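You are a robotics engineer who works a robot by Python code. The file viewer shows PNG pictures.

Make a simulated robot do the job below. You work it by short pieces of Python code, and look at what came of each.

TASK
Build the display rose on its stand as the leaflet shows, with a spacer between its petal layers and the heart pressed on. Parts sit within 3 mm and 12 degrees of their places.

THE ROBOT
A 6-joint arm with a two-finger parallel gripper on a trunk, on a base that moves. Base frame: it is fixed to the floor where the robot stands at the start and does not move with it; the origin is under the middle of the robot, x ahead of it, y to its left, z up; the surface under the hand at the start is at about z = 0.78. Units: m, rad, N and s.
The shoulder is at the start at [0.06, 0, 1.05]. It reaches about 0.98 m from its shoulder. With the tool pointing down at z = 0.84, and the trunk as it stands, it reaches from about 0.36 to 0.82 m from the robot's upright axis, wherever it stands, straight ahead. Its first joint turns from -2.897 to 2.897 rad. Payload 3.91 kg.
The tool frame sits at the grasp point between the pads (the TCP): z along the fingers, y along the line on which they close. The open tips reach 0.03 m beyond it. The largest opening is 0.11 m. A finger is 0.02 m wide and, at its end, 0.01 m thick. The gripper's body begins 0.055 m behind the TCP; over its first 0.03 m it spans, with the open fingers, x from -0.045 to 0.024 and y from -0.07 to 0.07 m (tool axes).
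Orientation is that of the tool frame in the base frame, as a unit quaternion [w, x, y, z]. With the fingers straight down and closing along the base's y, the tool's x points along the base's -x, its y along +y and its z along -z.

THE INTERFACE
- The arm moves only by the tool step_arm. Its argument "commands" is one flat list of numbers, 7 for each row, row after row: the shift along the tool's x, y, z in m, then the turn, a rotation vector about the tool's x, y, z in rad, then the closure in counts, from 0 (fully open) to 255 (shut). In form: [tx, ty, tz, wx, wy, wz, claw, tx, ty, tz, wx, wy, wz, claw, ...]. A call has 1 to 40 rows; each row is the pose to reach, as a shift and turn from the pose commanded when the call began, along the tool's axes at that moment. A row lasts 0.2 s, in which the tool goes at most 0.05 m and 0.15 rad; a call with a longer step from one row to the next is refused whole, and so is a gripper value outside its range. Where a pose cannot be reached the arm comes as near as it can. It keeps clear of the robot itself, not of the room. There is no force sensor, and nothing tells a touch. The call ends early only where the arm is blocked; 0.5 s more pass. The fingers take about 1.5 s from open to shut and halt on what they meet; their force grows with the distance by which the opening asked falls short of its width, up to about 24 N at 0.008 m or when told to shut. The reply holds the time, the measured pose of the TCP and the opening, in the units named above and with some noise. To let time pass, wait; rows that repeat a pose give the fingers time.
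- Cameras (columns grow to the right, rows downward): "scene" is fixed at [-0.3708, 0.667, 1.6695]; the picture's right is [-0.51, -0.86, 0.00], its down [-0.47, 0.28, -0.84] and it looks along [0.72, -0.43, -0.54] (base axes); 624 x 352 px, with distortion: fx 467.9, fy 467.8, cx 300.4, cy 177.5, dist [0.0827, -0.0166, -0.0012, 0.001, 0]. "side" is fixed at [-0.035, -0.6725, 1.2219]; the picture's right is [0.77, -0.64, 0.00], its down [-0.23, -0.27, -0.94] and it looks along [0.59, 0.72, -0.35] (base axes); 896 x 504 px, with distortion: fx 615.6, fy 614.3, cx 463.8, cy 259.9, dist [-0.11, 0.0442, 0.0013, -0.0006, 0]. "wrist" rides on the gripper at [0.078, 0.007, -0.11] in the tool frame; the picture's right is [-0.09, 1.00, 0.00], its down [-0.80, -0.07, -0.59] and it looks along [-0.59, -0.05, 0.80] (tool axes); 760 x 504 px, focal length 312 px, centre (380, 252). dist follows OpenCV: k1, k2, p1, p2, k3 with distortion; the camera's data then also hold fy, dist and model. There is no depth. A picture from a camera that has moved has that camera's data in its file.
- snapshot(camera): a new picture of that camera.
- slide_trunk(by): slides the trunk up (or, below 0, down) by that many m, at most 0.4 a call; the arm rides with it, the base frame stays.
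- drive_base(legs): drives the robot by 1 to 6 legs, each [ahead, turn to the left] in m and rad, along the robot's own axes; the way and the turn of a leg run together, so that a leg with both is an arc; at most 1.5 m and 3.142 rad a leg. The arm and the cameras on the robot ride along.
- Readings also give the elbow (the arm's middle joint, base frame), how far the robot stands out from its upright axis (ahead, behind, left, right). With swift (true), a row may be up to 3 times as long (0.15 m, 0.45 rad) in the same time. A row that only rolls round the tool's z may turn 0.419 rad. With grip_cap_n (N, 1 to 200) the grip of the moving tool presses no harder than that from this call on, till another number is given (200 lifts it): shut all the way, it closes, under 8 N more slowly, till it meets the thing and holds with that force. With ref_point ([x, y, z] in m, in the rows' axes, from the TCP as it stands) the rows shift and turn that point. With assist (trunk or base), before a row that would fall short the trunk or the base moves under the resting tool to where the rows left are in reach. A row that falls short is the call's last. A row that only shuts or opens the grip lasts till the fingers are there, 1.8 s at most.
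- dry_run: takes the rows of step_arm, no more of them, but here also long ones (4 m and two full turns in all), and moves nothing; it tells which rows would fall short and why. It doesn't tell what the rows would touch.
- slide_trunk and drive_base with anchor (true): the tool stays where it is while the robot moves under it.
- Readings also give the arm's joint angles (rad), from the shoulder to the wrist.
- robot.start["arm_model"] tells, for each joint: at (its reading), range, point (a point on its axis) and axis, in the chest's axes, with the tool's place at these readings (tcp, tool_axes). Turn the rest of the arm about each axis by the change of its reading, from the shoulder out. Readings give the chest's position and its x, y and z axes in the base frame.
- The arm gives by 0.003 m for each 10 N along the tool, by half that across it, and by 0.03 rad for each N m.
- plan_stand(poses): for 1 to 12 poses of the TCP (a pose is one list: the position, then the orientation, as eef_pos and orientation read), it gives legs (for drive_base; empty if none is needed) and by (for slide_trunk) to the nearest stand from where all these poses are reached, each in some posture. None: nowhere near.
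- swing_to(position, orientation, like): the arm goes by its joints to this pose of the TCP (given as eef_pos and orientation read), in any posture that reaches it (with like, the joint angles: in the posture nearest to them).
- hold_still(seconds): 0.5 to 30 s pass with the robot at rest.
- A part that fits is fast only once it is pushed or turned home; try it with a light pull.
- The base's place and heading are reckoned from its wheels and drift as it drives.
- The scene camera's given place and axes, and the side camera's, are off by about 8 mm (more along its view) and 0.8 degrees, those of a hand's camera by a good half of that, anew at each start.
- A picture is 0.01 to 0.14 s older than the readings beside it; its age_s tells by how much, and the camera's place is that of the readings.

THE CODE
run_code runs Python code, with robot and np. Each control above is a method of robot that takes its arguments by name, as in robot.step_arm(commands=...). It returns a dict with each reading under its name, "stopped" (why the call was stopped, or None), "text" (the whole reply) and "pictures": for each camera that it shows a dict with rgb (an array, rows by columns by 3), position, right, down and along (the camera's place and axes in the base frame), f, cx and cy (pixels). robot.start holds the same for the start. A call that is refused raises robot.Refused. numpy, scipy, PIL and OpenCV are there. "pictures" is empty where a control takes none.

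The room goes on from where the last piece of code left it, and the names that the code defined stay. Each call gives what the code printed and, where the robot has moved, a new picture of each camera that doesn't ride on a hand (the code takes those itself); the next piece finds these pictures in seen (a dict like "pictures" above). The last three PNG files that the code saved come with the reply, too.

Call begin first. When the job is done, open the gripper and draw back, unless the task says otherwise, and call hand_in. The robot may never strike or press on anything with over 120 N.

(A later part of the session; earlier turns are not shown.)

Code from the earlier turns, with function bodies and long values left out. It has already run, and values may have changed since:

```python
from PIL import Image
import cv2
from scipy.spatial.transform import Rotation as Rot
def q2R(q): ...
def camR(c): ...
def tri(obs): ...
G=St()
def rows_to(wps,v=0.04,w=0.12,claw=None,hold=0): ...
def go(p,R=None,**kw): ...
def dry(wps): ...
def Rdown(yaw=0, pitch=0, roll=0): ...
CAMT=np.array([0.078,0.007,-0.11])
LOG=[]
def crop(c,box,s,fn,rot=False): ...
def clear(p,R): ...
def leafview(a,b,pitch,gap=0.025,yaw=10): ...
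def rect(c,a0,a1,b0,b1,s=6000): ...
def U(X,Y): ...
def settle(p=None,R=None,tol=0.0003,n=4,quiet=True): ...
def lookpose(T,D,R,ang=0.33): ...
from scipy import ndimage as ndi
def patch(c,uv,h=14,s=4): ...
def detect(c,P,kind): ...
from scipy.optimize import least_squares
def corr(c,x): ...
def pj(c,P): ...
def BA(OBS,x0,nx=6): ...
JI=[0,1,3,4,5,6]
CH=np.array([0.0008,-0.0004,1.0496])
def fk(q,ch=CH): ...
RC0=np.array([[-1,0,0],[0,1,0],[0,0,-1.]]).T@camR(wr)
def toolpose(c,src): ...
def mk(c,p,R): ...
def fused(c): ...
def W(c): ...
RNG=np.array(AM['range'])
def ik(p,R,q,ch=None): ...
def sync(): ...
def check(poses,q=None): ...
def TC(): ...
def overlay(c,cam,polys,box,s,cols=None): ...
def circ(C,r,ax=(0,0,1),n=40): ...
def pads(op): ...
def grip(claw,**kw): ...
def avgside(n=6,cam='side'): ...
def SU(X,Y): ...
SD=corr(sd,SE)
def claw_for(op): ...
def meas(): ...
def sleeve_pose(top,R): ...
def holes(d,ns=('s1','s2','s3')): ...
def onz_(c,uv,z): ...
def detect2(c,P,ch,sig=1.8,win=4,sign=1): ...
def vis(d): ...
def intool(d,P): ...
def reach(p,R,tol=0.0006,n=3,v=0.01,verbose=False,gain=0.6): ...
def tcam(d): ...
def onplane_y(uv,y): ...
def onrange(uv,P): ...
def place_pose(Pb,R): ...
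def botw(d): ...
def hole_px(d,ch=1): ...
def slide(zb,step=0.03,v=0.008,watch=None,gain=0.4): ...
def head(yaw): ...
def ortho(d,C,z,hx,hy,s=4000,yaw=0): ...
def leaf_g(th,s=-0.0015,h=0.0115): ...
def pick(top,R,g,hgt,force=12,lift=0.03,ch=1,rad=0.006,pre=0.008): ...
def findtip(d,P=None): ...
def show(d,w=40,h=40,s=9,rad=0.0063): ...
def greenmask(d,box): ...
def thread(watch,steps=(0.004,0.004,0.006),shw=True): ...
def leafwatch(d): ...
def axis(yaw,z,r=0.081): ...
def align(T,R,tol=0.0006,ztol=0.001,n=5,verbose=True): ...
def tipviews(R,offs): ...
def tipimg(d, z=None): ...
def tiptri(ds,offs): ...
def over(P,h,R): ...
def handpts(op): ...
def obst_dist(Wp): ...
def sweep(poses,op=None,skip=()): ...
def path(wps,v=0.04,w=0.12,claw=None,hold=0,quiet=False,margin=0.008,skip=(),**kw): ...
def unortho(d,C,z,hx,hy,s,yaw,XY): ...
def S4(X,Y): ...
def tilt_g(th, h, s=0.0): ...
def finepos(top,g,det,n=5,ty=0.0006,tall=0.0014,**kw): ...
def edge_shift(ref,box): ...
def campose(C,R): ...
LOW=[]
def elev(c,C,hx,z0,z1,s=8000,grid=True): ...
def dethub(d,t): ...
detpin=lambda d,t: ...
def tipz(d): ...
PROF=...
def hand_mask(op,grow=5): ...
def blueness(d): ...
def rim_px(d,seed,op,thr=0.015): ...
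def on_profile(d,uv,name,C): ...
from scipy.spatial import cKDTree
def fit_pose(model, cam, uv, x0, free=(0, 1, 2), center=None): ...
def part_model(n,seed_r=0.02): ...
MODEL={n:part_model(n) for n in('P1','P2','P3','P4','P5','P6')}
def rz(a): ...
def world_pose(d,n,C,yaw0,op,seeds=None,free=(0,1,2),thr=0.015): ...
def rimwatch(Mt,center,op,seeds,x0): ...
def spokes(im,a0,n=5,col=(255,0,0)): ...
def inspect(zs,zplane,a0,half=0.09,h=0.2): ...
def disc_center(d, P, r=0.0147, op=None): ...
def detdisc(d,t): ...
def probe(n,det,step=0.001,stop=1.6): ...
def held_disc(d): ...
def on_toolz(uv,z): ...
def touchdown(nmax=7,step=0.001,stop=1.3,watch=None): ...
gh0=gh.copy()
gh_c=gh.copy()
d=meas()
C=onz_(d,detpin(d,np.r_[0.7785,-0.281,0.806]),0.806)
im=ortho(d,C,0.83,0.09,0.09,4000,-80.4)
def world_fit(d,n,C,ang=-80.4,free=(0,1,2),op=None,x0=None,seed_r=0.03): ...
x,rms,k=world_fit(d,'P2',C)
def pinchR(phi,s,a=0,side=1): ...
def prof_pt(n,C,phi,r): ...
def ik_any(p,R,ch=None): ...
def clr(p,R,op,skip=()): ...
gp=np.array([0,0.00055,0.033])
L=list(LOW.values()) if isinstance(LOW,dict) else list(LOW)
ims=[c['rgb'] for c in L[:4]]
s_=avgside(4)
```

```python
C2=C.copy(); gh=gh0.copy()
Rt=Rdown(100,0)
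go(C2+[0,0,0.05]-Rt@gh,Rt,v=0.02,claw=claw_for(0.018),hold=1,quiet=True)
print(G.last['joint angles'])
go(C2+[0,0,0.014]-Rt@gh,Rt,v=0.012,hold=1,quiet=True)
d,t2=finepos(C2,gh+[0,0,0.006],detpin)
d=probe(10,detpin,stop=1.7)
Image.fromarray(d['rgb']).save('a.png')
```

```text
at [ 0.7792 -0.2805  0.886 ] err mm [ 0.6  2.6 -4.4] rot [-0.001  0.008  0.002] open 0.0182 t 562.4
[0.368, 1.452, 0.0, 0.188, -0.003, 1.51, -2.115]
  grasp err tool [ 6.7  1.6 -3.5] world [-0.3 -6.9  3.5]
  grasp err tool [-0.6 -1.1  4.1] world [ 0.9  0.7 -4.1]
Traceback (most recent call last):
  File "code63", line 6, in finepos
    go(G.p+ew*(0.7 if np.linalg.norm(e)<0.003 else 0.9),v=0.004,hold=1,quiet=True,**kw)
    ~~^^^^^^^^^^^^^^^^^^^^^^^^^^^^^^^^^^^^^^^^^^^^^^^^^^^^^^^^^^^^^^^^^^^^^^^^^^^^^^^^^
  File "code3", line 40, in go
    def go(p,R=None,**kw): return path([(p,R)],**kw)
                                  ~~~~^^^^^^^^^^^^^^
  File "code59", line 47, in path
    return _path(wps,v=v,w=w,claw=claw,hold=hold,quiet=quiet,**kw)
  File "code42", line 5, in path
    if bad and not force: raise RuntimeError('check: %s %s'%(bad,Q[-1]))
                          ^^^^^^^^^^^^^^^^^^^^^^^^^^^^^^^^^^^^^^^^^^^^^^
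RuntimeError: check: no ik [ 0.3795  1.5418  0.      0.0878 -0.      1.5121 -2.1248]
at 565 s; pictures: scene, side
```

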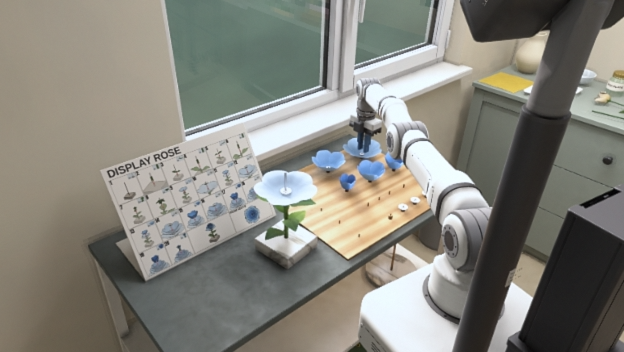

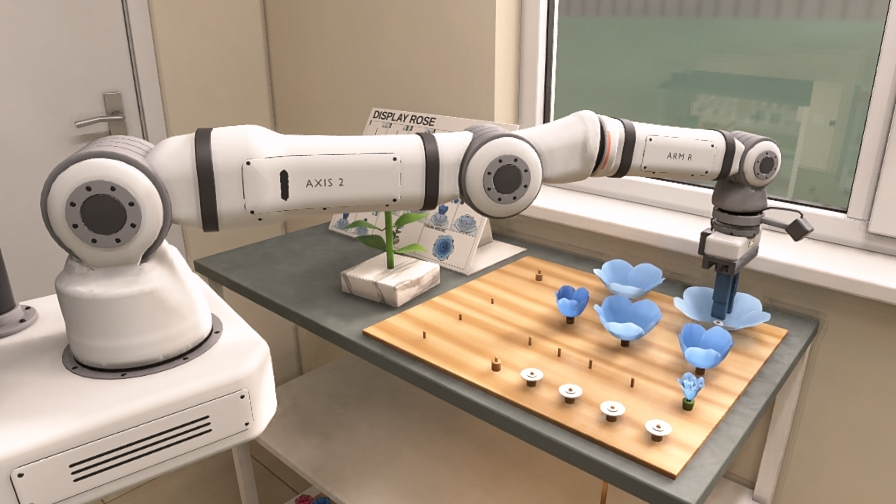

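```python
print(G.p,G.last['eef_pos'],G.last['joint angles'],G.last['chest position'])
gh=gh_c.copy()
Rt=Rdown(112,-12)
tgt=C2+[0,0,0.022]-Rt@gh
poses,_=rows_to([(tgt,Rt)],0.004,0.04); print(check(poses)[0])
go(tgt,Rt,v=0.004,w=0.04,hold=2,force=True)
print(G.last['joint angles'],G.last['chest position'])
d,t2=finepos(C2,gh+Rt.T@[0,0,-0.007],detpin)
Image.fromarray(d['rgb']).save('a.png')
```

```text
[ 0.7789 -0.2867  0.8532] [0.7784, -0.2851, 0.8505] [0.375, 1.478, 0.0, 0.213, -0.003, 1.459, -2.122] [0.0003, 0.001, 1.0644]
None
at [ 0.7805 -0.2836  0.8594] err mm [ 2.1  1.8 -2.9] rot [-0.003  0.009  0.004] open 0.0182 t 566.9
[0.33, 1.232, 0.0, 0.723, -0.185, 1.063, -2.21] [0.0001, 0.0011, 1.0644]
  grasp err tool [1.7 2.4 8. ] world [-1.  -4.  -7.5]
  grasp err tool [ 0.1 -1.   0.8] world [ 1.   0.1 -0.8]
  grasp err tool [-0.1 -0.8  1. ] world [ 0.7  0.2 -1. ]
  grasp err tool [ 1.   0.6 -0.2] world [-0.2 -1.1  0.4]
  grasp err tool [-0.6  0.6 -0.2] world [-0.8  0.3  0.1]
at 570 s; pictures: scene, side, a.png
```

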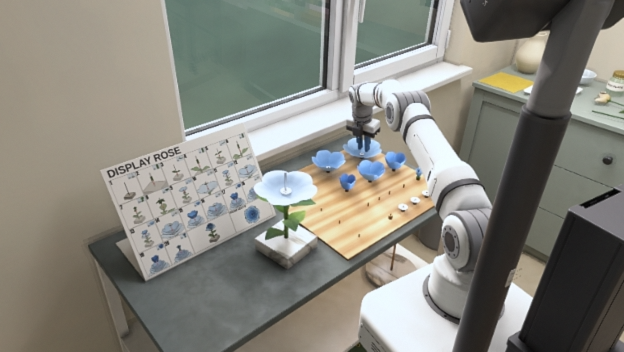

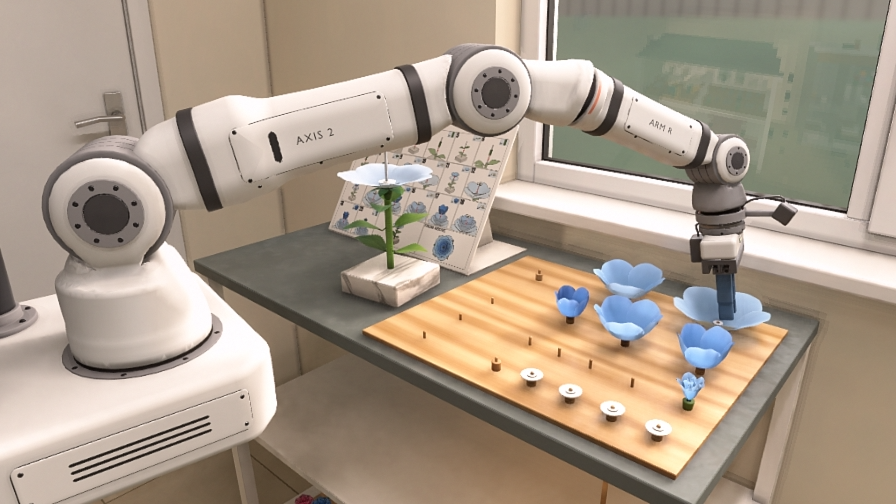

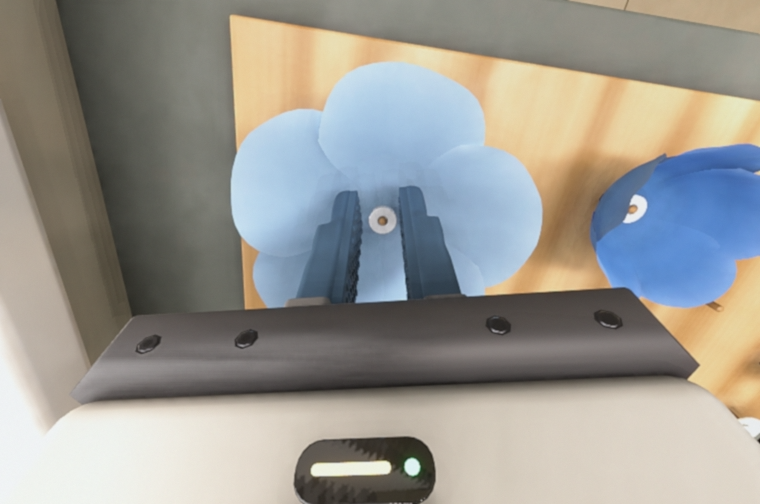

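```python
print(CH,G.ch)
ch=np.array([c['last']['chest position'] for c in LOG[-60:] if 'chest position' in c['last']]); print(ch[-14:].round(4), ch[:-12].mean(0), ch[:-12].std(0))
c=LOG[-1]
for s in('eef','fk','cmd','cam'): print(s,toolpose(c,s)[0])
```

```text
[ 0.0008 -0.0004  1.0496] [0.0002 0.0011 1.0644]
[[ 0.0004 -0.0001  1.0497]
 [ 0.0007 -0.0002  1.0496]
 [ 0.0007 -0.0003  1.0496]
 [ 0.001  -0.0004  1.0496]
 [ 0.001  -0.0004  1.0496]
 [ 0.001  -0.0004  1.0496]
 [ 0.0009 -0.0004  1.0496]
 [ 0.0018  0.      1.0741]
 [ 0.0003  0.001   1.0644]
 [ 0.0001  0.0011  1.0644]
 [ 0.0002  0.001   1.0644]
 [ 0.0001  0.0011  1.0644]
 [ 0.0003  0.0011  1.0644]
 [ 0.0002  0.001   1.0644]] [ 0.0009 -0.0003  1.0496] [0.0002 0.0001 0.    ]
eef [ 0.7822 -0.2851  0.8495]
fk [ 0.7812 -0.2858  0.8343]
cmd [ 0.7806 -0.2878  0.8517]
cam [ 0.7824 -0.2863  0.8492]
at 570 s; pictures: none, as the robot has not moved
```

```python
print(G.last['text'])
for c in LOG[-22:]: print(c['last'].get('robot x, y, heading'),c['last'].get('chest position'),c['last'].get('chest axes')[0])
def toolpose(c,src):
    L=c['last']
    if src=='eef': return np.array(L['eef_pos']),q2R(L['orientation'])
    if src=='fk':
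        ch=np.array(L.get('chest position',CH)); ch=CH if np.linalg.norm(ch-CH)<0.0006 else ch
        return fk(L['joint angles'],ch)[:2]
    if src=='cmd': return c['cmd_p'],c['cmd_R']
    if src=='cam':
        R=camR(c)@RC0.T; return c['position']-R@CAMT,R
for c in LOG[-6:]:
    d=W(c); print(d['tp'],onz_(d,detpin(d,C2),0.806))
```

```text
time: 569.7
eef_pos: [0.7822, -0.285, 0.8497]
orientation: [0.062, 0.826, -0.554, 0.083]
opening: 0.0182
joint angles: [0.335, 1.248, 0.0, 0.709, -0.183, 1.061, -2.215]
elbow: [0.4296, -0.1293, 1.1562]
joints allow a turn about the tool's z of: [5.236, -0.698]
trunk travel left (down, up): [-0.489, 0.121]
robot x, y, heading: [0.0031, 0.0015, -0.003]
stands out: [0.838, 0.26, 0.263, 0.359]
chest position: [0.0002, 0.0011, 1.0644]
chest axes: [[1.0, 0.0, -0.0003], [0.0, 1.0, 0.0], [0.0003, 0.0, 1.0]]
[0.0031, 0.0015, -0.003] [0.001, -0.0004, 1.0496] [1.0, 0.0, -0.0003]
[0.0031, 0.0015, -0.003] [0.001, -0.0004, 1.0496] [1.0, 0.0, -0.0003]
[0.0031, 0.0015, -0.003] [0.0011, -0.0004, 1.0496] [1.0, 0.0, -0.0004]
[0.0031, 0.0015, -0.003] [0.001, -0.0005, 1.0496] [1.0, 0.0, -0.0003]
[0.0031, 0.0015, -0.003] [0.0009, -0.0003, 1.0497] [1.0, 0.0, -0.0002]
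[0.0031, 0.0015, -0.003] [0.0007, -0.0004, 1.0497] [1.0, 0.0, 0.0001]
[0.0031, 0.0015, -0.003] [0.0004, -0.0002, 1.0497] [1.0, 0.0, 0.0004]
[0.0031, 0.0015, -0.003] [0.0004, -0.0001, 1.0497] [1.0, 0.0, 0.0003]
[0.0031, 0.0015, -0.003] [0.0004, -0.0001, 1.0497] [1.0, 0.0, 0.0003]
[0.0031, 0.0015, -0.003] [0.0007, -0.0002, 1.0496] [1.0, 0.0, 0.0]
[0.0031, 0.0015, -0.003] [0.0007, -0.0003, 1.0496] [1.0, 0.0, 0.0]
[0.0031, 0.0015, -0.003] [0.001, -0.0004, 1.0496] [1.0, 0.0, -0.0003]
[0.0031, 0.0015, -0.003] [0.001, -0.0004, 1.0496] [1.0, 0.0, -0.0003]
[0.0031, 0.0015, -0.003] [0.001, -0.0004, 1.0496] [1.0, 0.0, -0.0002]
[0.0031, 0.0015, -0.003] [0.0009, -0.0004, 1.0496] [1.0, 0.0, -0.0001]
[0.0031, 0.0015, -0.003] [0.0018, 0.0, 1.0741] [1.0, 0.0, -0.0002]
[0.0031, 0.0015, -0.003] [0.0003, 0.001, 1.0644] [1.0, 0.0, -0.0004]
[0.0031, 0.0015, -0.003] [0.0001, 0.0011, 1.0644] [1.0, 0.0, -0.0002]
[0.0031, 0.0015, -0.003] [0.0002, 0.001, 1.0644] [1.0, 0.0, -0.0003]
[0.0031, 0.0015, -0.003] [0.0001, 0.0011, 1.0644] [1.0, 0.0, -0.0002]
[0.0031, 0.0015, -0.003] [0.0003, 0.0011, 1.0644] [1.0, 0.0, -0.0004]
[0.0031, 0.0015, -0.003] [0.0002, 0.001, 1.0644] [1.0, 0.0, -0.0003]
[ 0.7782 -0.2835  0.851 ] [ 0.778  -0.2803  0.806 ]
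[ 0.7817 -0.2814  0.8568] [ 0.7781 -0.281   0.806 ]
[ 0.7797 -0.2854  0.8501] [ 0.778  -0.2806  0.806 ]
[ 0.7799 -0.2853  0.8504] [ 0.778  -0.2804  0.806 ]
[ 0.7808 -0.2841  0.849 ] [ 0.7779 -0.2805  0.806 ]
[ 0.7816 -0.2852  0.8493] [ 0.778  -0.2801  0.806 ]
at 570 s; pictures: none, as the robot has not moved
```

```python
C2=np.array([0.778,-0.2804,0.806])
d,t2=finepos(C2,gh+Rt.T@[0,0,-0.005],detpin,n=3)
d=probe(9,detpin,stop=1.6)
x,rms,k=world_fit(d,'P2',t2); print(np.degrees(x[:3]).round(1),rms,k)
Image.fromarray(d['rgb']).save('a.png')
```

```text
grasp err tool [-3.9  0.5  6.9] world [-1.4  2.  -7.5]
  grasp err tool [-0.3 -0.8  0.1] world [ 0.7  0.5 -0.1]
  grasp err tool [ 0.3  0.2 -0.2] world [-0.1 -0.3  0.3]
cmd 0.8125 meas 0.8106 diff -1.9 part in tool [-11.1   0.9  34.5]
cmd 0.8115 meas 0.8088 diff -2.7 part in tool [-10.5   1.1  32.7]
cmd 0.8105 meas 0.8079 diff -2.6 part in tool [-10.2  -0.   31.9]
cmd 0.8095 meas 0.8069 diff -2.6 part in tool [-10.4   0.4  30.8]
cmd 0.8085 meas 0.8065 diff -2.0 part in tool [-10.4   0.5  30.5]
cmd 0.8075 meas 0.8061 diff -1.4 part in tool [-9.7  0.4 30.2]
cmd 0.8065 meas 0.8057 diff -0.8 part in tool [-9.7  0.6 29.8]
cmd 0.8055 meas 0.8053 diff -0.2 part in tool [-9.4  0.6 29.4]
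[ 5.1  2.  -2.9] 0.8283342040720979 218
at 575 s; pictures: scene, side, a.png
```

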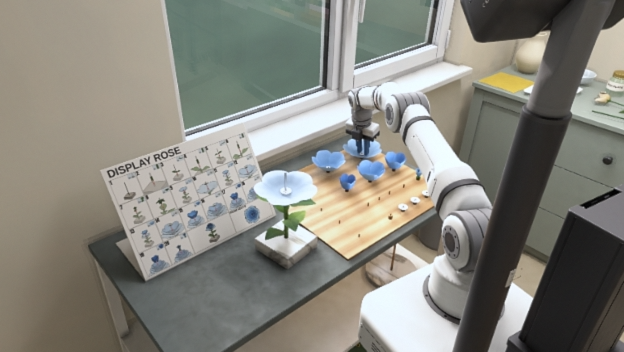

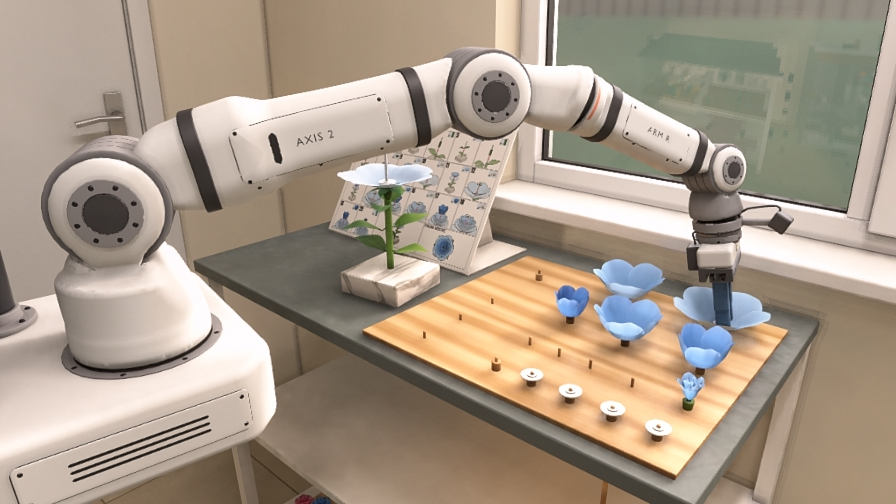

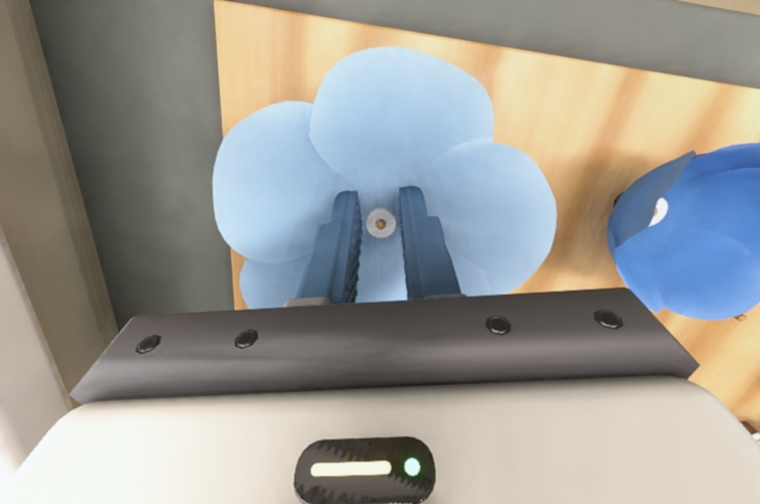

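```python
piv=G.p+G.R@gh+[0,0,0.0006]; R0=G.R.copy()
wps=[(piv-rz(a)@R0@gh,rz(a)@R0) for a in np.linspace(0,30,9)]
path(wps,v=0.01,w=0.07,hold=1)
d=meas(); print(tipz(d),intool(d,onz_(d,detpin(d,C2),0.806)))
go(G.p+[0,0,0.006],v=0.002,quiet=True)
go(G.p+[0,0,0.06],v=0.015,hold=1,claw=0,quiet=True)
d=meas(); Cn=onz_(d,detpin(d,C2),0.806); print(Cn)
x,rms,k=world_fit(d,'P2',Cn,-80.4+27); print(np.degrees(x[:3]).round(1),rms,k)
Image.fromarray(overlay(d,d,[Cn+MODEL['P2']@rz(-80.4+27).T@Rot.from_rotvec(x[:3]).as_matrix().T],(0,0,760,504),1.5)).save('a.png')
print(G.last['joint angles'],G.last['chest position'])
```

```text
at [ 0.7805 -0.284   0.8375] err mm [ 0.7  2.  -1.1] rot [-0.     0.01  -0.005] open 0.0185 t 577.5
0.8045076519706581 [-0.0088  0.0008  0.0287]
at [ 0.7805 -0.284   0.8435] err mm [ 1.1  2.7 -4.4] rot [ 0.     0.012 -0.005] open 0.018 t 578.4
[ 0.7788 -0.2803  0.806 ]
[-0.8 -0.3  0.7] 0.8704741647136015 437
[0.354, 1.126, 0.0, 0.82, -0.08, 1.007, -2.794] [0.0008, -0.0005, 1.0634]
at 580 s; pictures: scene, side, a.png
```

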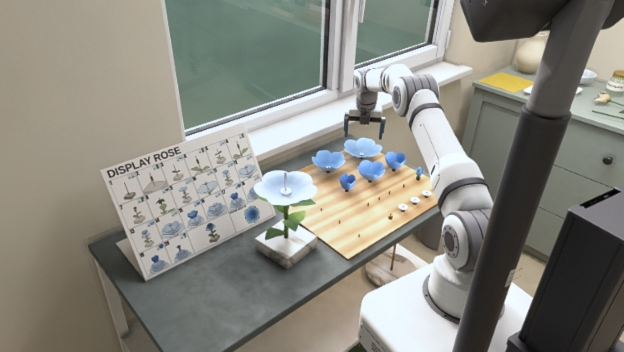

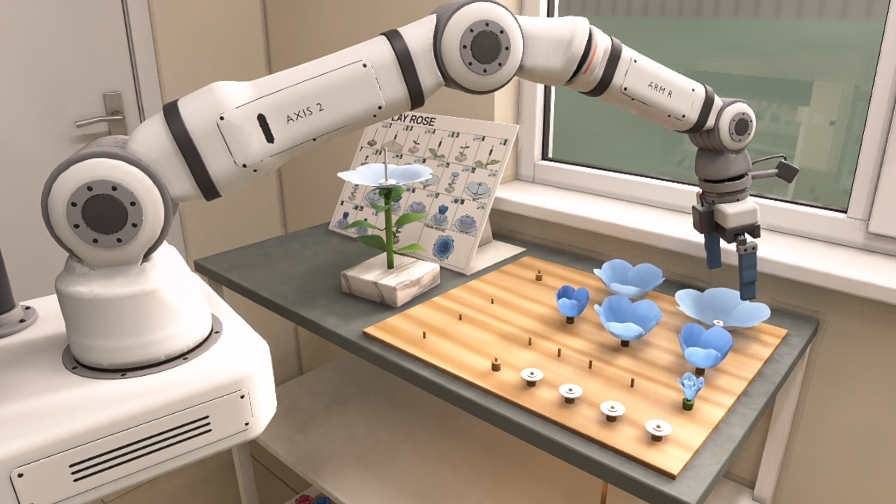

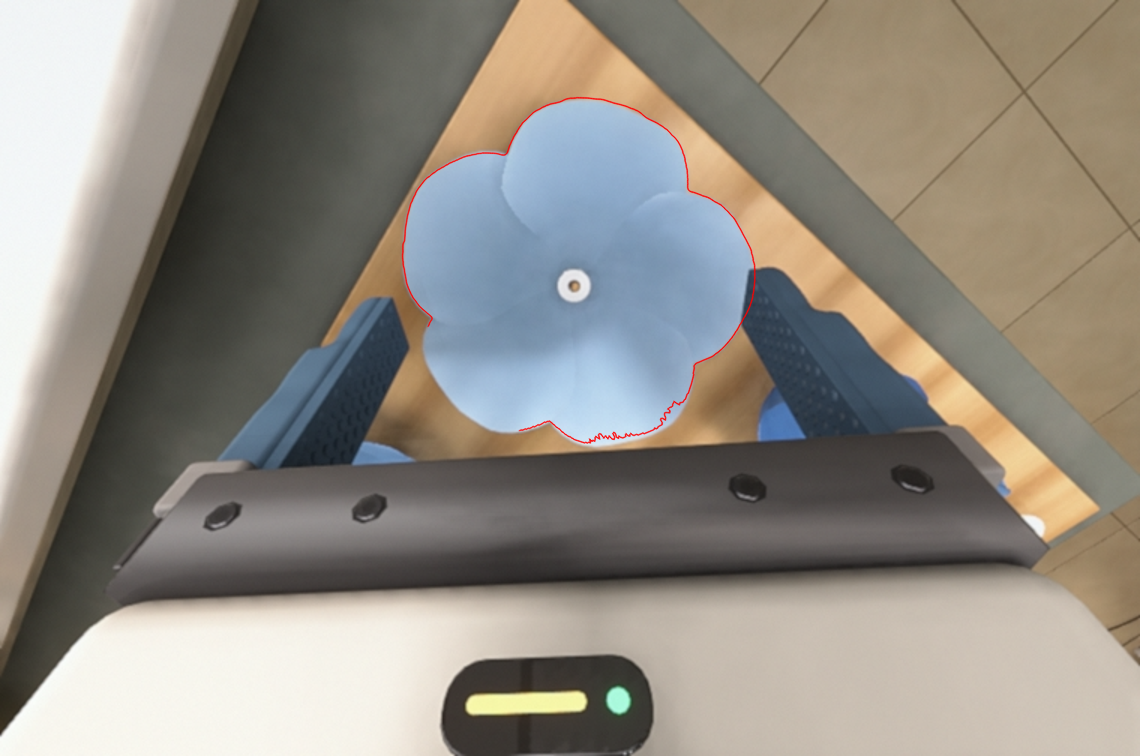

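```python
dP2top=d; C2=Cn.copy(); A2=-80.4+27.7
def jwps(q0,q1,n=None):
    q0=np.array(q0,float); n=n or max(2,int(np.abs(q1-q0).max()/0.1)); out=[]
    for t in np.linspace(0,1,n+1)[1:]:
        p,R,_,_=fk(q0+(q1-q0)*t,G.ch); out.append((p,R))
    return out
def qnow(): return ik(G.p,G.R,G.last['joint angles'])[0]
G.skip=set(); G.held=np.zeros((0,3)); gh=gh0.copy()
Rp=pinchR(235.3,28,0,1)
Pp=prof_pt('P2',C2,235.3,0.057)-Rp@gp   # tcp with fingertips at r=57
print(Pp,[(q[JI].round(2),m) for q,m in ik_any(Pp,Rp)],clr(Pp,Rp,0.014,('P2',)))
Pv=Pp-Rp[:,2]*0.03+[0,0,0.09]
qv=[q for q,m in ik_any(Pv,Rp) if q[5]>0][0]; print(qv)
go(G.p+[-0.02,0,0.05],v=0.03,claw=claw_for(0.02),quiet=True)
wps=jwps(qnow(),qv); print(np.array([w_[0] for w_ in wps])[::3].round(3))
path(wps,v=0.04,w=0.14,hold=1)
d=meas(); V1=[d]
Image.fromarray(overlay(d,d,[C2+MODEL['P2']@rz(A2).T,C2],(0,0,760,504),2)).save('a.png')
```

```text
[ 0.7297 -0.3513  0.8391] [(array([ 0.72,  1.51,  0.48, -2.06, -1.47,  2.72]), np.float64(0.28498831402498226)), (array([ 0.72,  1.51,  0.48,  1.08,  1.47, -0.43]), np.float64(0.45001445851645805))] [(15, 'board'), (18, 'P5'), (24, 'H')]
[ 0.7578  1.3194  0.      0.5898  1.0615  1.5412 -0.3686]
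[[ 0.757 -0.287  0.948]
 [ 0.749 -0.295  0.934]
 [ 0.742 -0.303  0.923]
 [ 0.737 -0.31   0.917]
 [ 0.734 -0.319  0.916]
 [ 0.73  -0.33   0.918]
 [ 0.726 -0.344  0.925]
 [ 0.72  -0.36   0.935]]
at [ 0.7146 -0.3731  0.9431] err mm [ 0.9  1.9 -2.6] rot [ 0.004  0.011 -0.001] open 0.0199 t 589.1
at 589 s; pictures: scene, side, a.png
```

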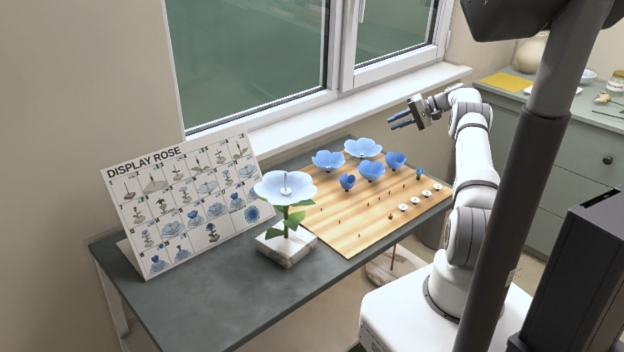

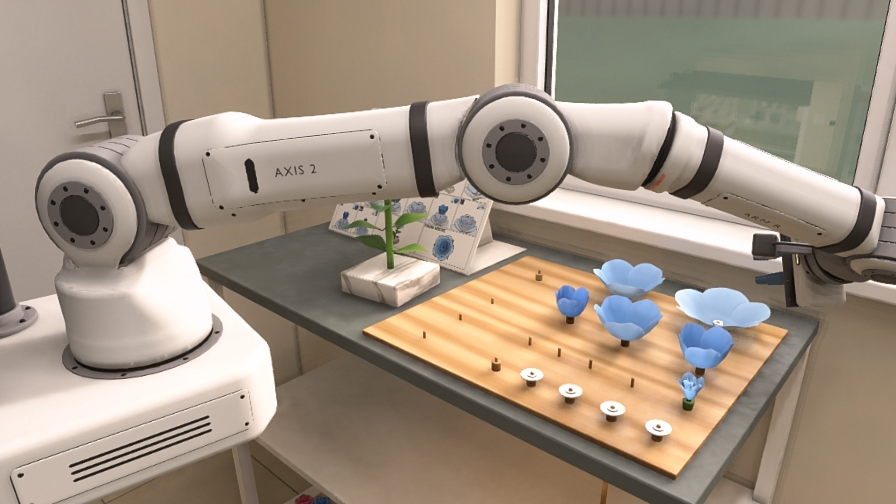

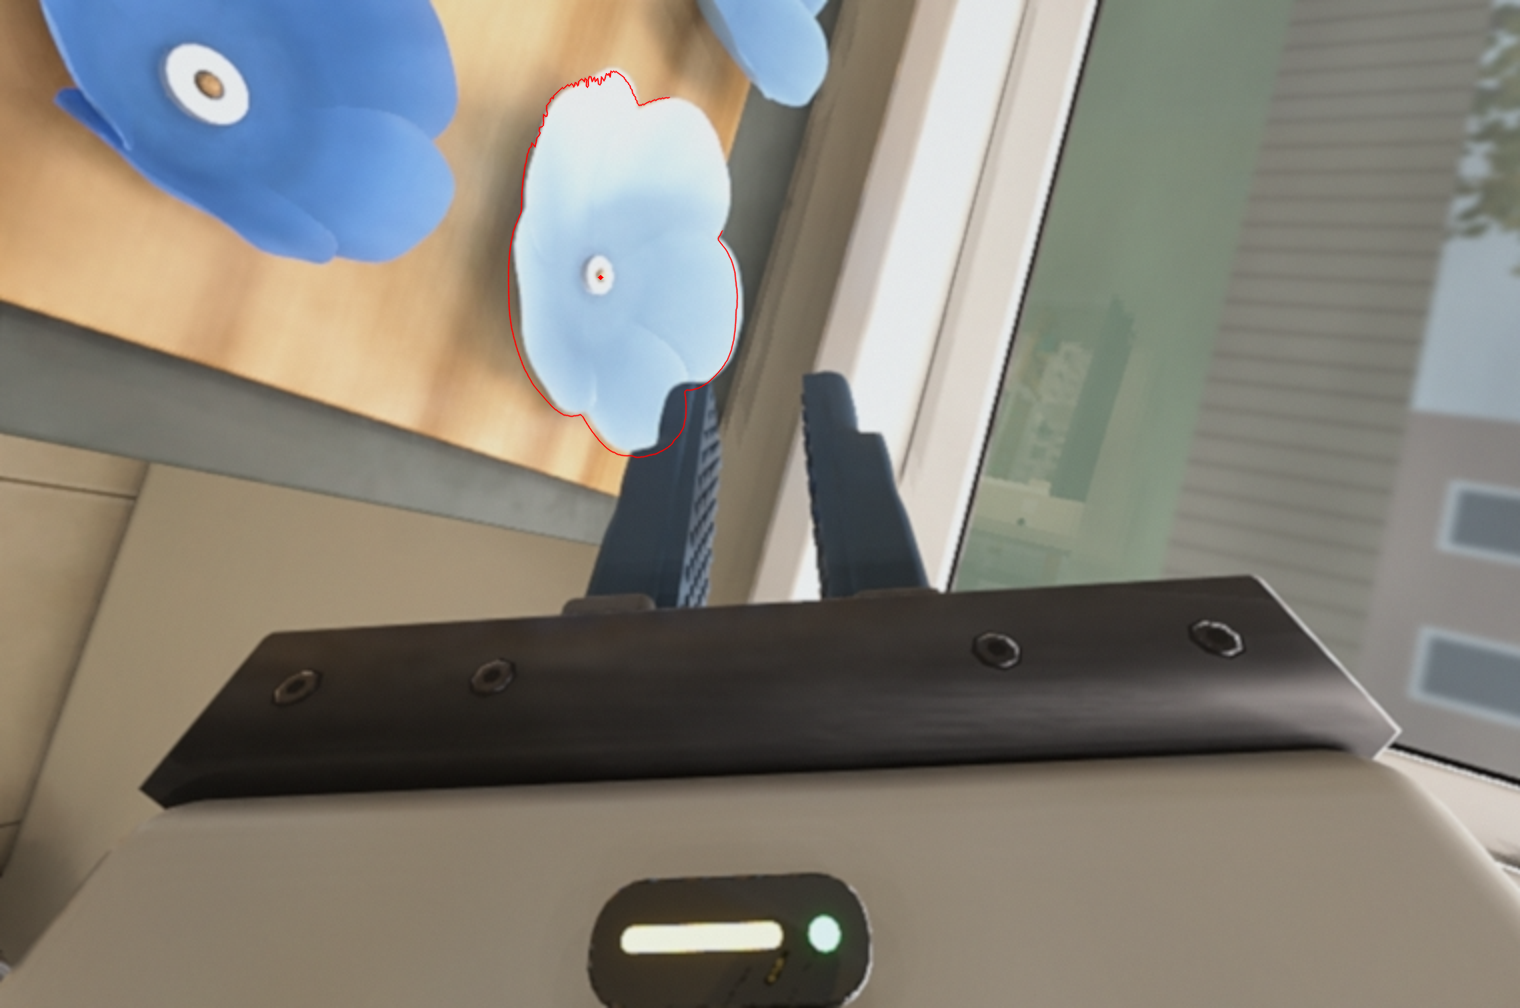

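```python
go(Pv-[0,0,0.045],v=0.015,hold=1,quiet=True); V1.append(meas())
go(Pv-[0,0,0.083],v=0.012,hold=1,quiet=True); V1.append(meas())
print(G.last['joint angles'],G.last['chest position'],G.last['elbow'])
Image.fromarray(np.hstack([overlay(d,d,[C2+MODEL['P2']@rz(A2).T,C2],(240,0,480,300),4) for d in V1[1:]])).save('a.png')
```

```text
[0.756, 1.484, 0.0, 0.478, 1.059, 1.515, -0.405] [0.0003, 0.0011, 1.063] [0.3526, -0.2743, 1.0578]
at 591 s; pictures: scene, side, a.png
```

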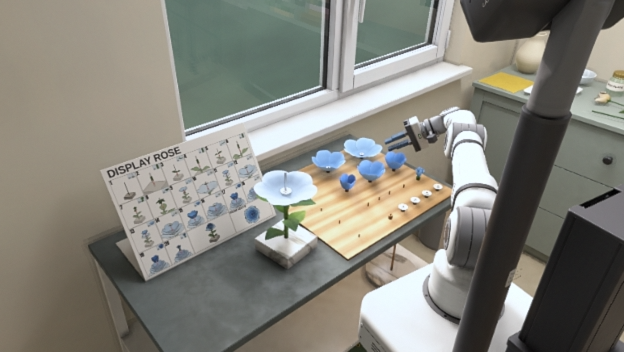

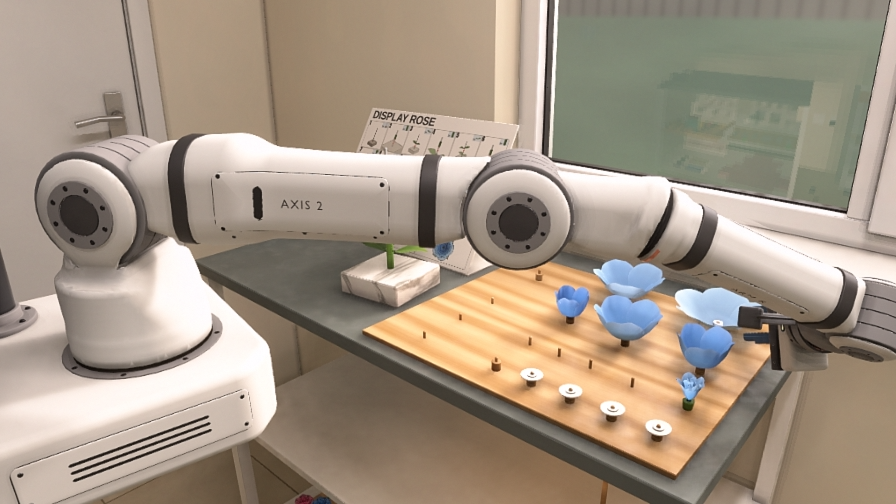

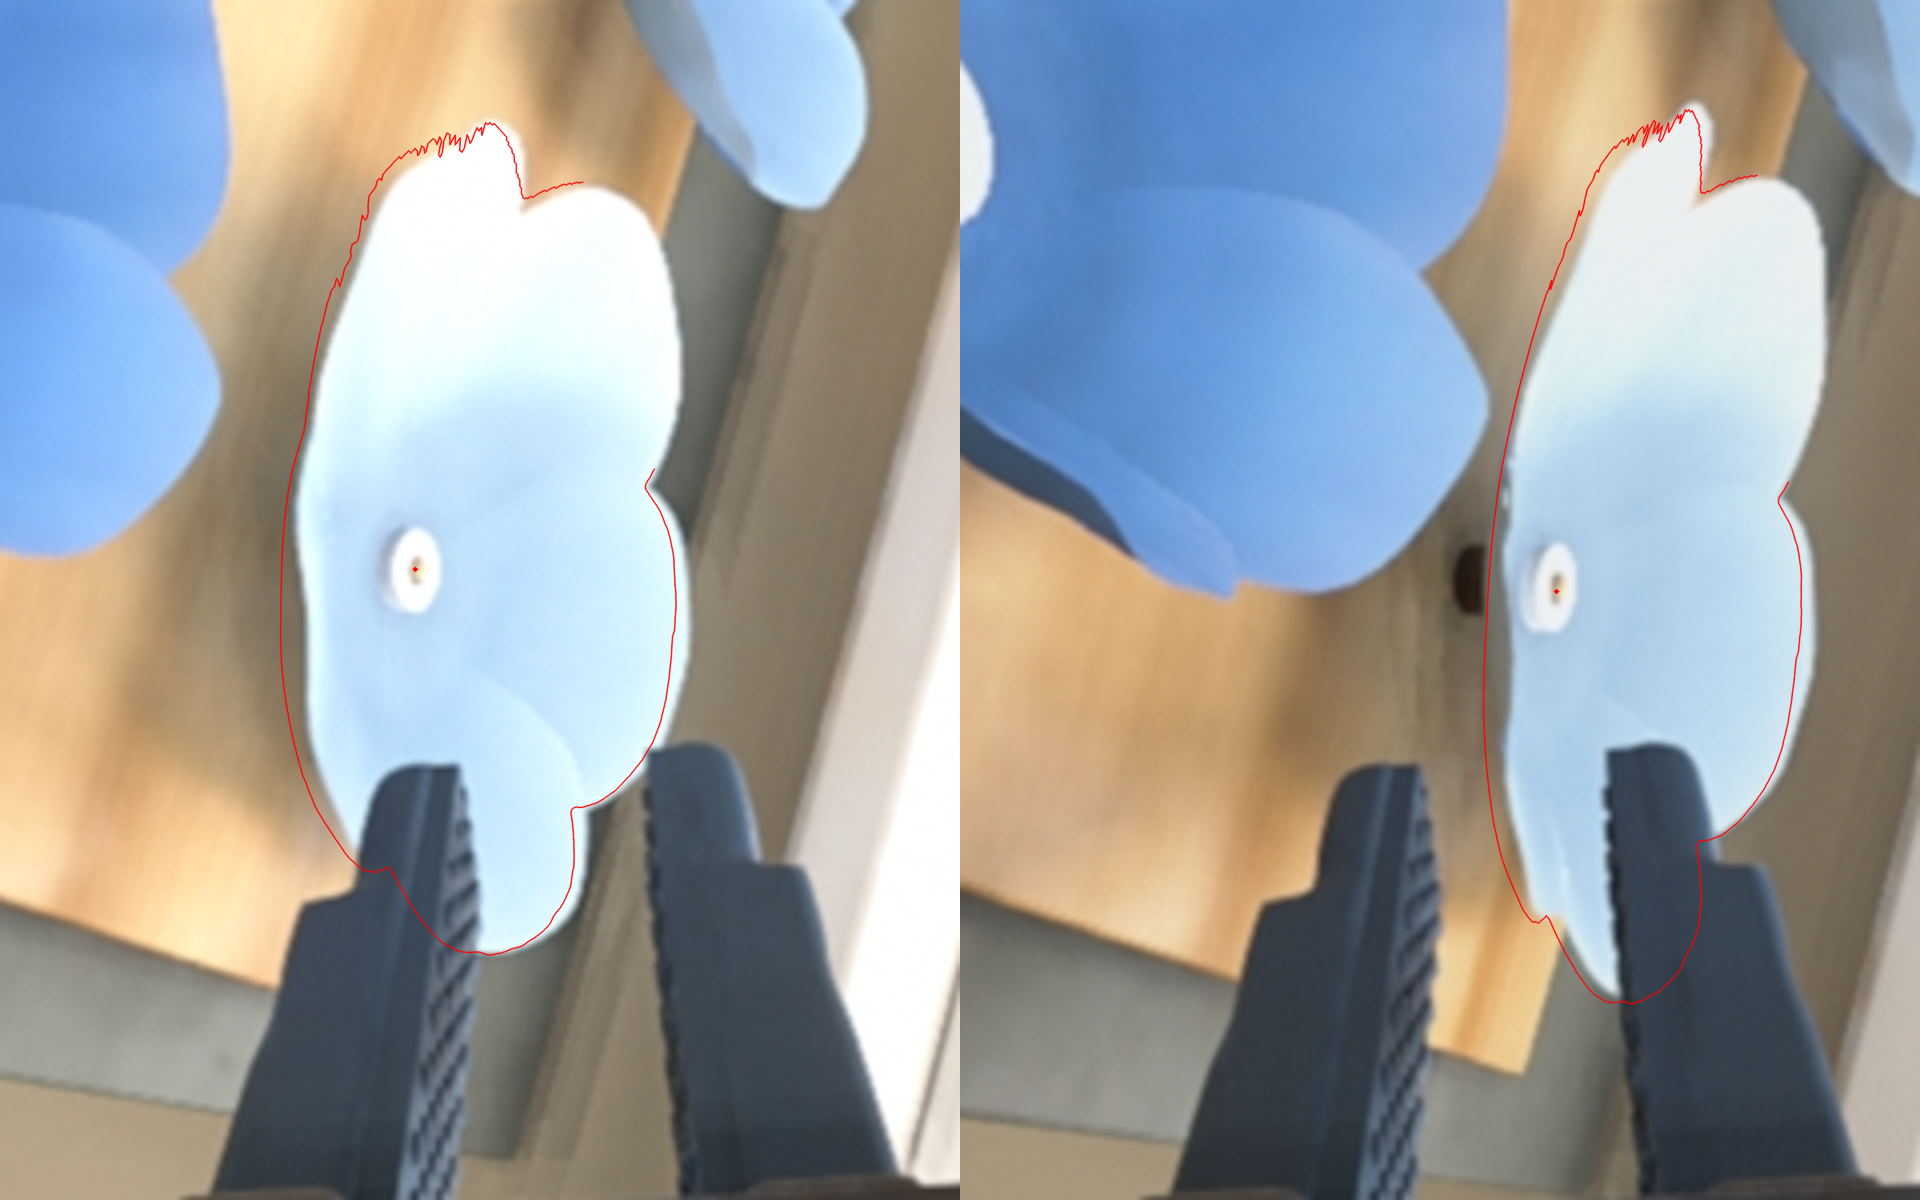

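```python
def bluech(d): return ndi.gaussian_filter(d['rgb'][...,2].astype('f4'),0.5)
def rim2(d,seed,op,feat=bluech,thr=175,roi=None):
    b=feat(d); hm=hand_mask(op,4) if op is not None else np.zeros(b.shape,bool)
    if roi is not None: hm=hm|~roi
    m=(b>thr)&~hm; m=ndi.binary_opening(m,iterations=1); lab,n=ndi.label(m)
    ids=[lab[int(s[1]),int(s[0])] for s in np.atleast_2d(seed) if 0<=s[1]<504 and 0<=s[0]<760]; m=ndi.binary_fill_holes(np.isin(lab,[i for i in ids if i>0]))
    cs=cv2.findContours(m.astype(np.uint8),cv2.RETR_EXTERNAL,cv2.CHAIN_APPROX_NONE)[0]
    c=np.vstack([x[:,0] for x in cs]); hm2=ndi.binary_dilation(hm,iterations=2)
    c=c[(~hm2[c[:,1],c[:,0]])&(c[:,0]>1)&(c[:,0]<758)&(c[:,1]>1)]
    sm=ndi.gaussian_filter(m.astype('f4'),1.5); gy,gx=np.gradient(sm); g=np.stack([gx[c[:,1],c[:,0]],gy[c[:,1],c[:,0]]],1); g/=np.linalg.norm(g,axis=1)[:,None]+1e-9
    ts=np.linspace(-3,3,25); X=c[:,None,:]+ts[None,:,None]*g[:,None,:]
    vals=ndi.map_coordinates(b,[X[...,1],X[...,0]],order=1); dv=np.gradient(vals,axis=1); dv=np.maximum(dv,0)**2
    t=(dv*ts).sum(1)/(dv.sum(1)+1e-12)
    return c+t[:,None]*g+0.5
def rays(d,uv):
    V=np.c_[(uv[:,0]-d['cx'])/d['f'],(uv[:,1]-d['cy'])/d['f'],np.ones(len(uv))]@camR(d).T
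    return d['position'],V
def normals(uv):
    tree=cKDTree(uv); nb=tree.query(uv,7)[1]; Nn=np.zeros_like(uv)
    for i in range(len(uv)):
        q=uv[nb[i]]-uv[nb[i]].mean(0); Nn[i]=np.linalg.svd(q)[2][1]
    return tree,Nn
def recon(dtop,uvt,views,C,z0,lam=1.5,nk=60,lims=(10,7,5,3,2,2)):
    o,V=rays(dtop,uvt); P=o+V*((z0-o[2])/V[:,2])[:,None]; th=np.arctan2(*(P-C)[:,1::-1].T)%(2*np.pi)
    kn=np.linspace(0,2*np.pi,nk,endpoint=False); x=np.zeros(nk)
    def pts(x):
        z=z0+np.interp(th,kn,x,period=2*np.pi)/1000; return o+V*((z-o[2])/V[:,2])[:,None]
    TN=[normals(uv) for _,uv in views]
    for lim in lims:
        M=[]
        for (d,uv),(tree,Nn) in zip(views,TN):
            dist,idx=tree.query(pj(d,pts(x))); k=dist<lim; M.append((d,k,uv[idx[k]],Nn[idx[k]]))
        def res(x):
            P=pts(x); return np.concatenate([((pj(d,P[k])-u)*n).sum(1) for d,k,u,n in M]+[lam*(np.roll(x,1)-2*x+np.roll(x,-1)),0.1*x])
        s=least_squares(res,x,loss='soft_l1',f_scale=0.7); x=s.x
    return pts(x),np.sqrt(np.mean(s.fun**2))
sd=lambda d,C=None:[pj(d,(C2 if C is None else C)+head(a)*0.02) for a in(0,60,120)]
uvt=rim2(dP2top,sd(dP2top),0.11,thr=165)
VW=[(d,rim2(d,sd(d),0.02,thr=180)) for d in V1]
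z0=on_profile(dP2top,uvt,'P2',C2)[:,2]+0.002
RIM,rms=recon(dP2top,uvt,VW,C2,z0); print(rms,len(RIM))
rel=RIM-C2; r_=np.hypot(rel[:,0],rel[:,1]); th=np.degrees(np.arctan2(rel[:,1],rel[:,0]))%360
for a in range(0,360,8):
    k=np.abs(th-a)<1.5
    if k.any(): print(a,(r_[k].mean()*1000).round(1),((RIM[k,2].mean()-0.8)*1000).round(1),end=' | ')
Image.fromarray(np.hstack([overlay(d,d,[RIM[i] for i in range(0,len(RIM),5)],(240,0,480,300),2.6) for d in V1])).save('a.png')
obs=[(d,detect2(d,C2,2,sig=1.5,win=3)) for d in V1]; print(tri(obs),tri(obs+[(dP2top,detpin(dP2top,C2))]))
```

```text
0.4778229145498294 564
0 69.7 33.0 | 8 71.3 34.6 | 16 71.1 35.6 | 24 69.7 36.4 | 32 68.6 35.5 | 40 67.8 34.2 | 48 64.9 32.4 | 56 61.7 28.1 | 64 68.1 30.8 | 72 69.6 33.4 | 80 70.0 34.8 | 88 70.8 35.6 | 96 70.6 36.5 | 104 70.5 36.1 | 112 68.8 33.9 | 120 65.0 31.0 | 128 62.1 28.5 | 176 71.6 35.4 | 184 68.9 33.8 | 192 65.4 30.3 | 200 62.5 28.3 | 208 66.5 31.3 | 248 70.4 34.8 | 256 68.7 33.4 | 264 65.2 31.3 | 272 60.9 28.9 | 280 66.6 32.7 | 288 69.8 34.9 | 296 70.4 35.5 | 304 71.1 35.7 | 312 71.5 35.9 | 320 70.8 35.8 | 328 69.1 34.9 | 336 64.1 32.2 | 344 62.0 30.0 | 352 66.7 30.5 | (array([ 0.7771, -0.2806,  0.807 ]), array([0.0003, 0.0007, 0.0004])) (array([ 0.7785, -0.2798,  0.8058]), array([0.0006, 0.0006, 0.0005, 0.0005]))
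at 591 s; pictures: a.png
```

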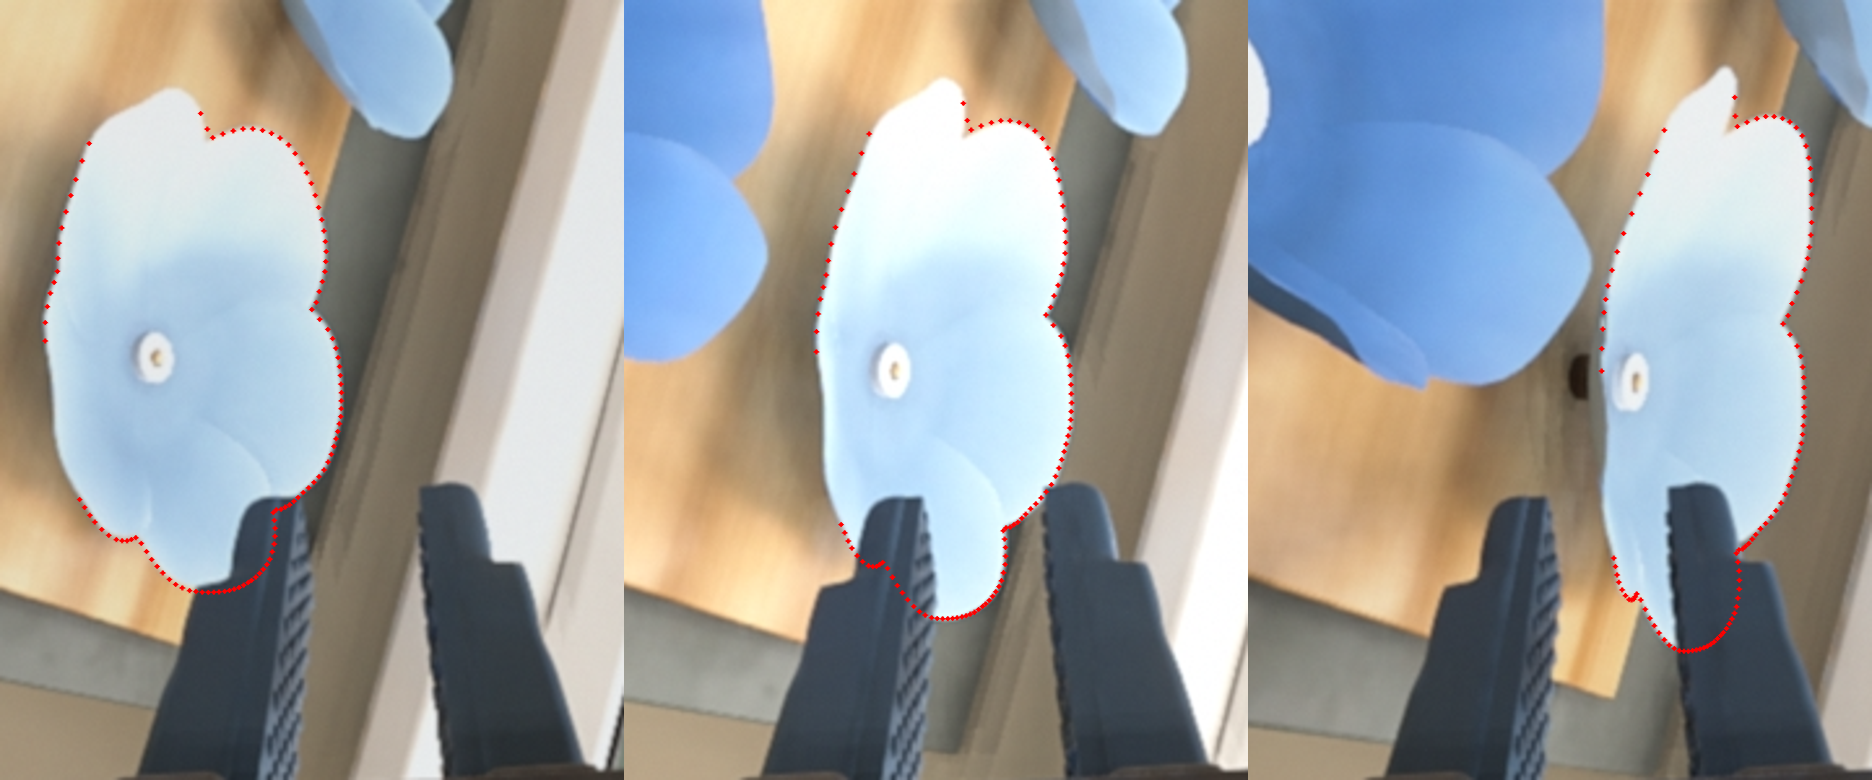

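```python
G.skip={'P2'}
tipP=np.r_[C2[:2],0.8356]+head(235.3)*0.071
Rp=pinchR(235.3,29,0,1)
def pinch_p(tip,R,depth): return tip+R[:,2]*depth-R@gp
d=meas(); off=G.p-d['tp']; print(off)
go(pinch_p(tipP,Rp,-0.005)+off,Rp,v=0.005,hold=1,quiet=True)
d=reach(pinch_p(tipP,Rp,-0.005),Rp,n=2,verbose=True); da=d
go(G.p+Rp[:,2]*0.02,v=0.004,hold=1,quiet=True)
d=reach(pinch_p(tipP,Rp,0.015),Rp,n=2,verbose=True)
print(G.last['joint angles'],G.last['chest position'],intool(d,tipP))
Image.fromarray(np.hstack([overlay(x,x,[RIM[i] for i in range(0,len(RIM),8)]+[tipP],(280,0,480,300),4) for x in (da,d)])).save('a.png')
```

```text
[ 0.0005 -0.0028  0.0025]
  res [-1.2  0.2 -0.2] [-1. -8. -0.]
  res [0.1 0.4 0.6] [-1. -8.  1.]
  res [-0.7  1.1 -0.9] [3. 1. 0.]
  res [ 0.1 -0.6  0. ] [ 3. -1.  0.]
  res [ 0.7  1.  -0.5] [ 4. -1.  0.]
  res [-1.1 -0.3  0.1] [ 4. -1.  0.]
[0.721, 1.491, 0.0, 0.492, 1.059, 1.466, -0.417] [0.0004, 0.0009, 1.0629] [0.0007 0.0003 0.0172]
at 596 s; pictures: scene, side, a.png
```

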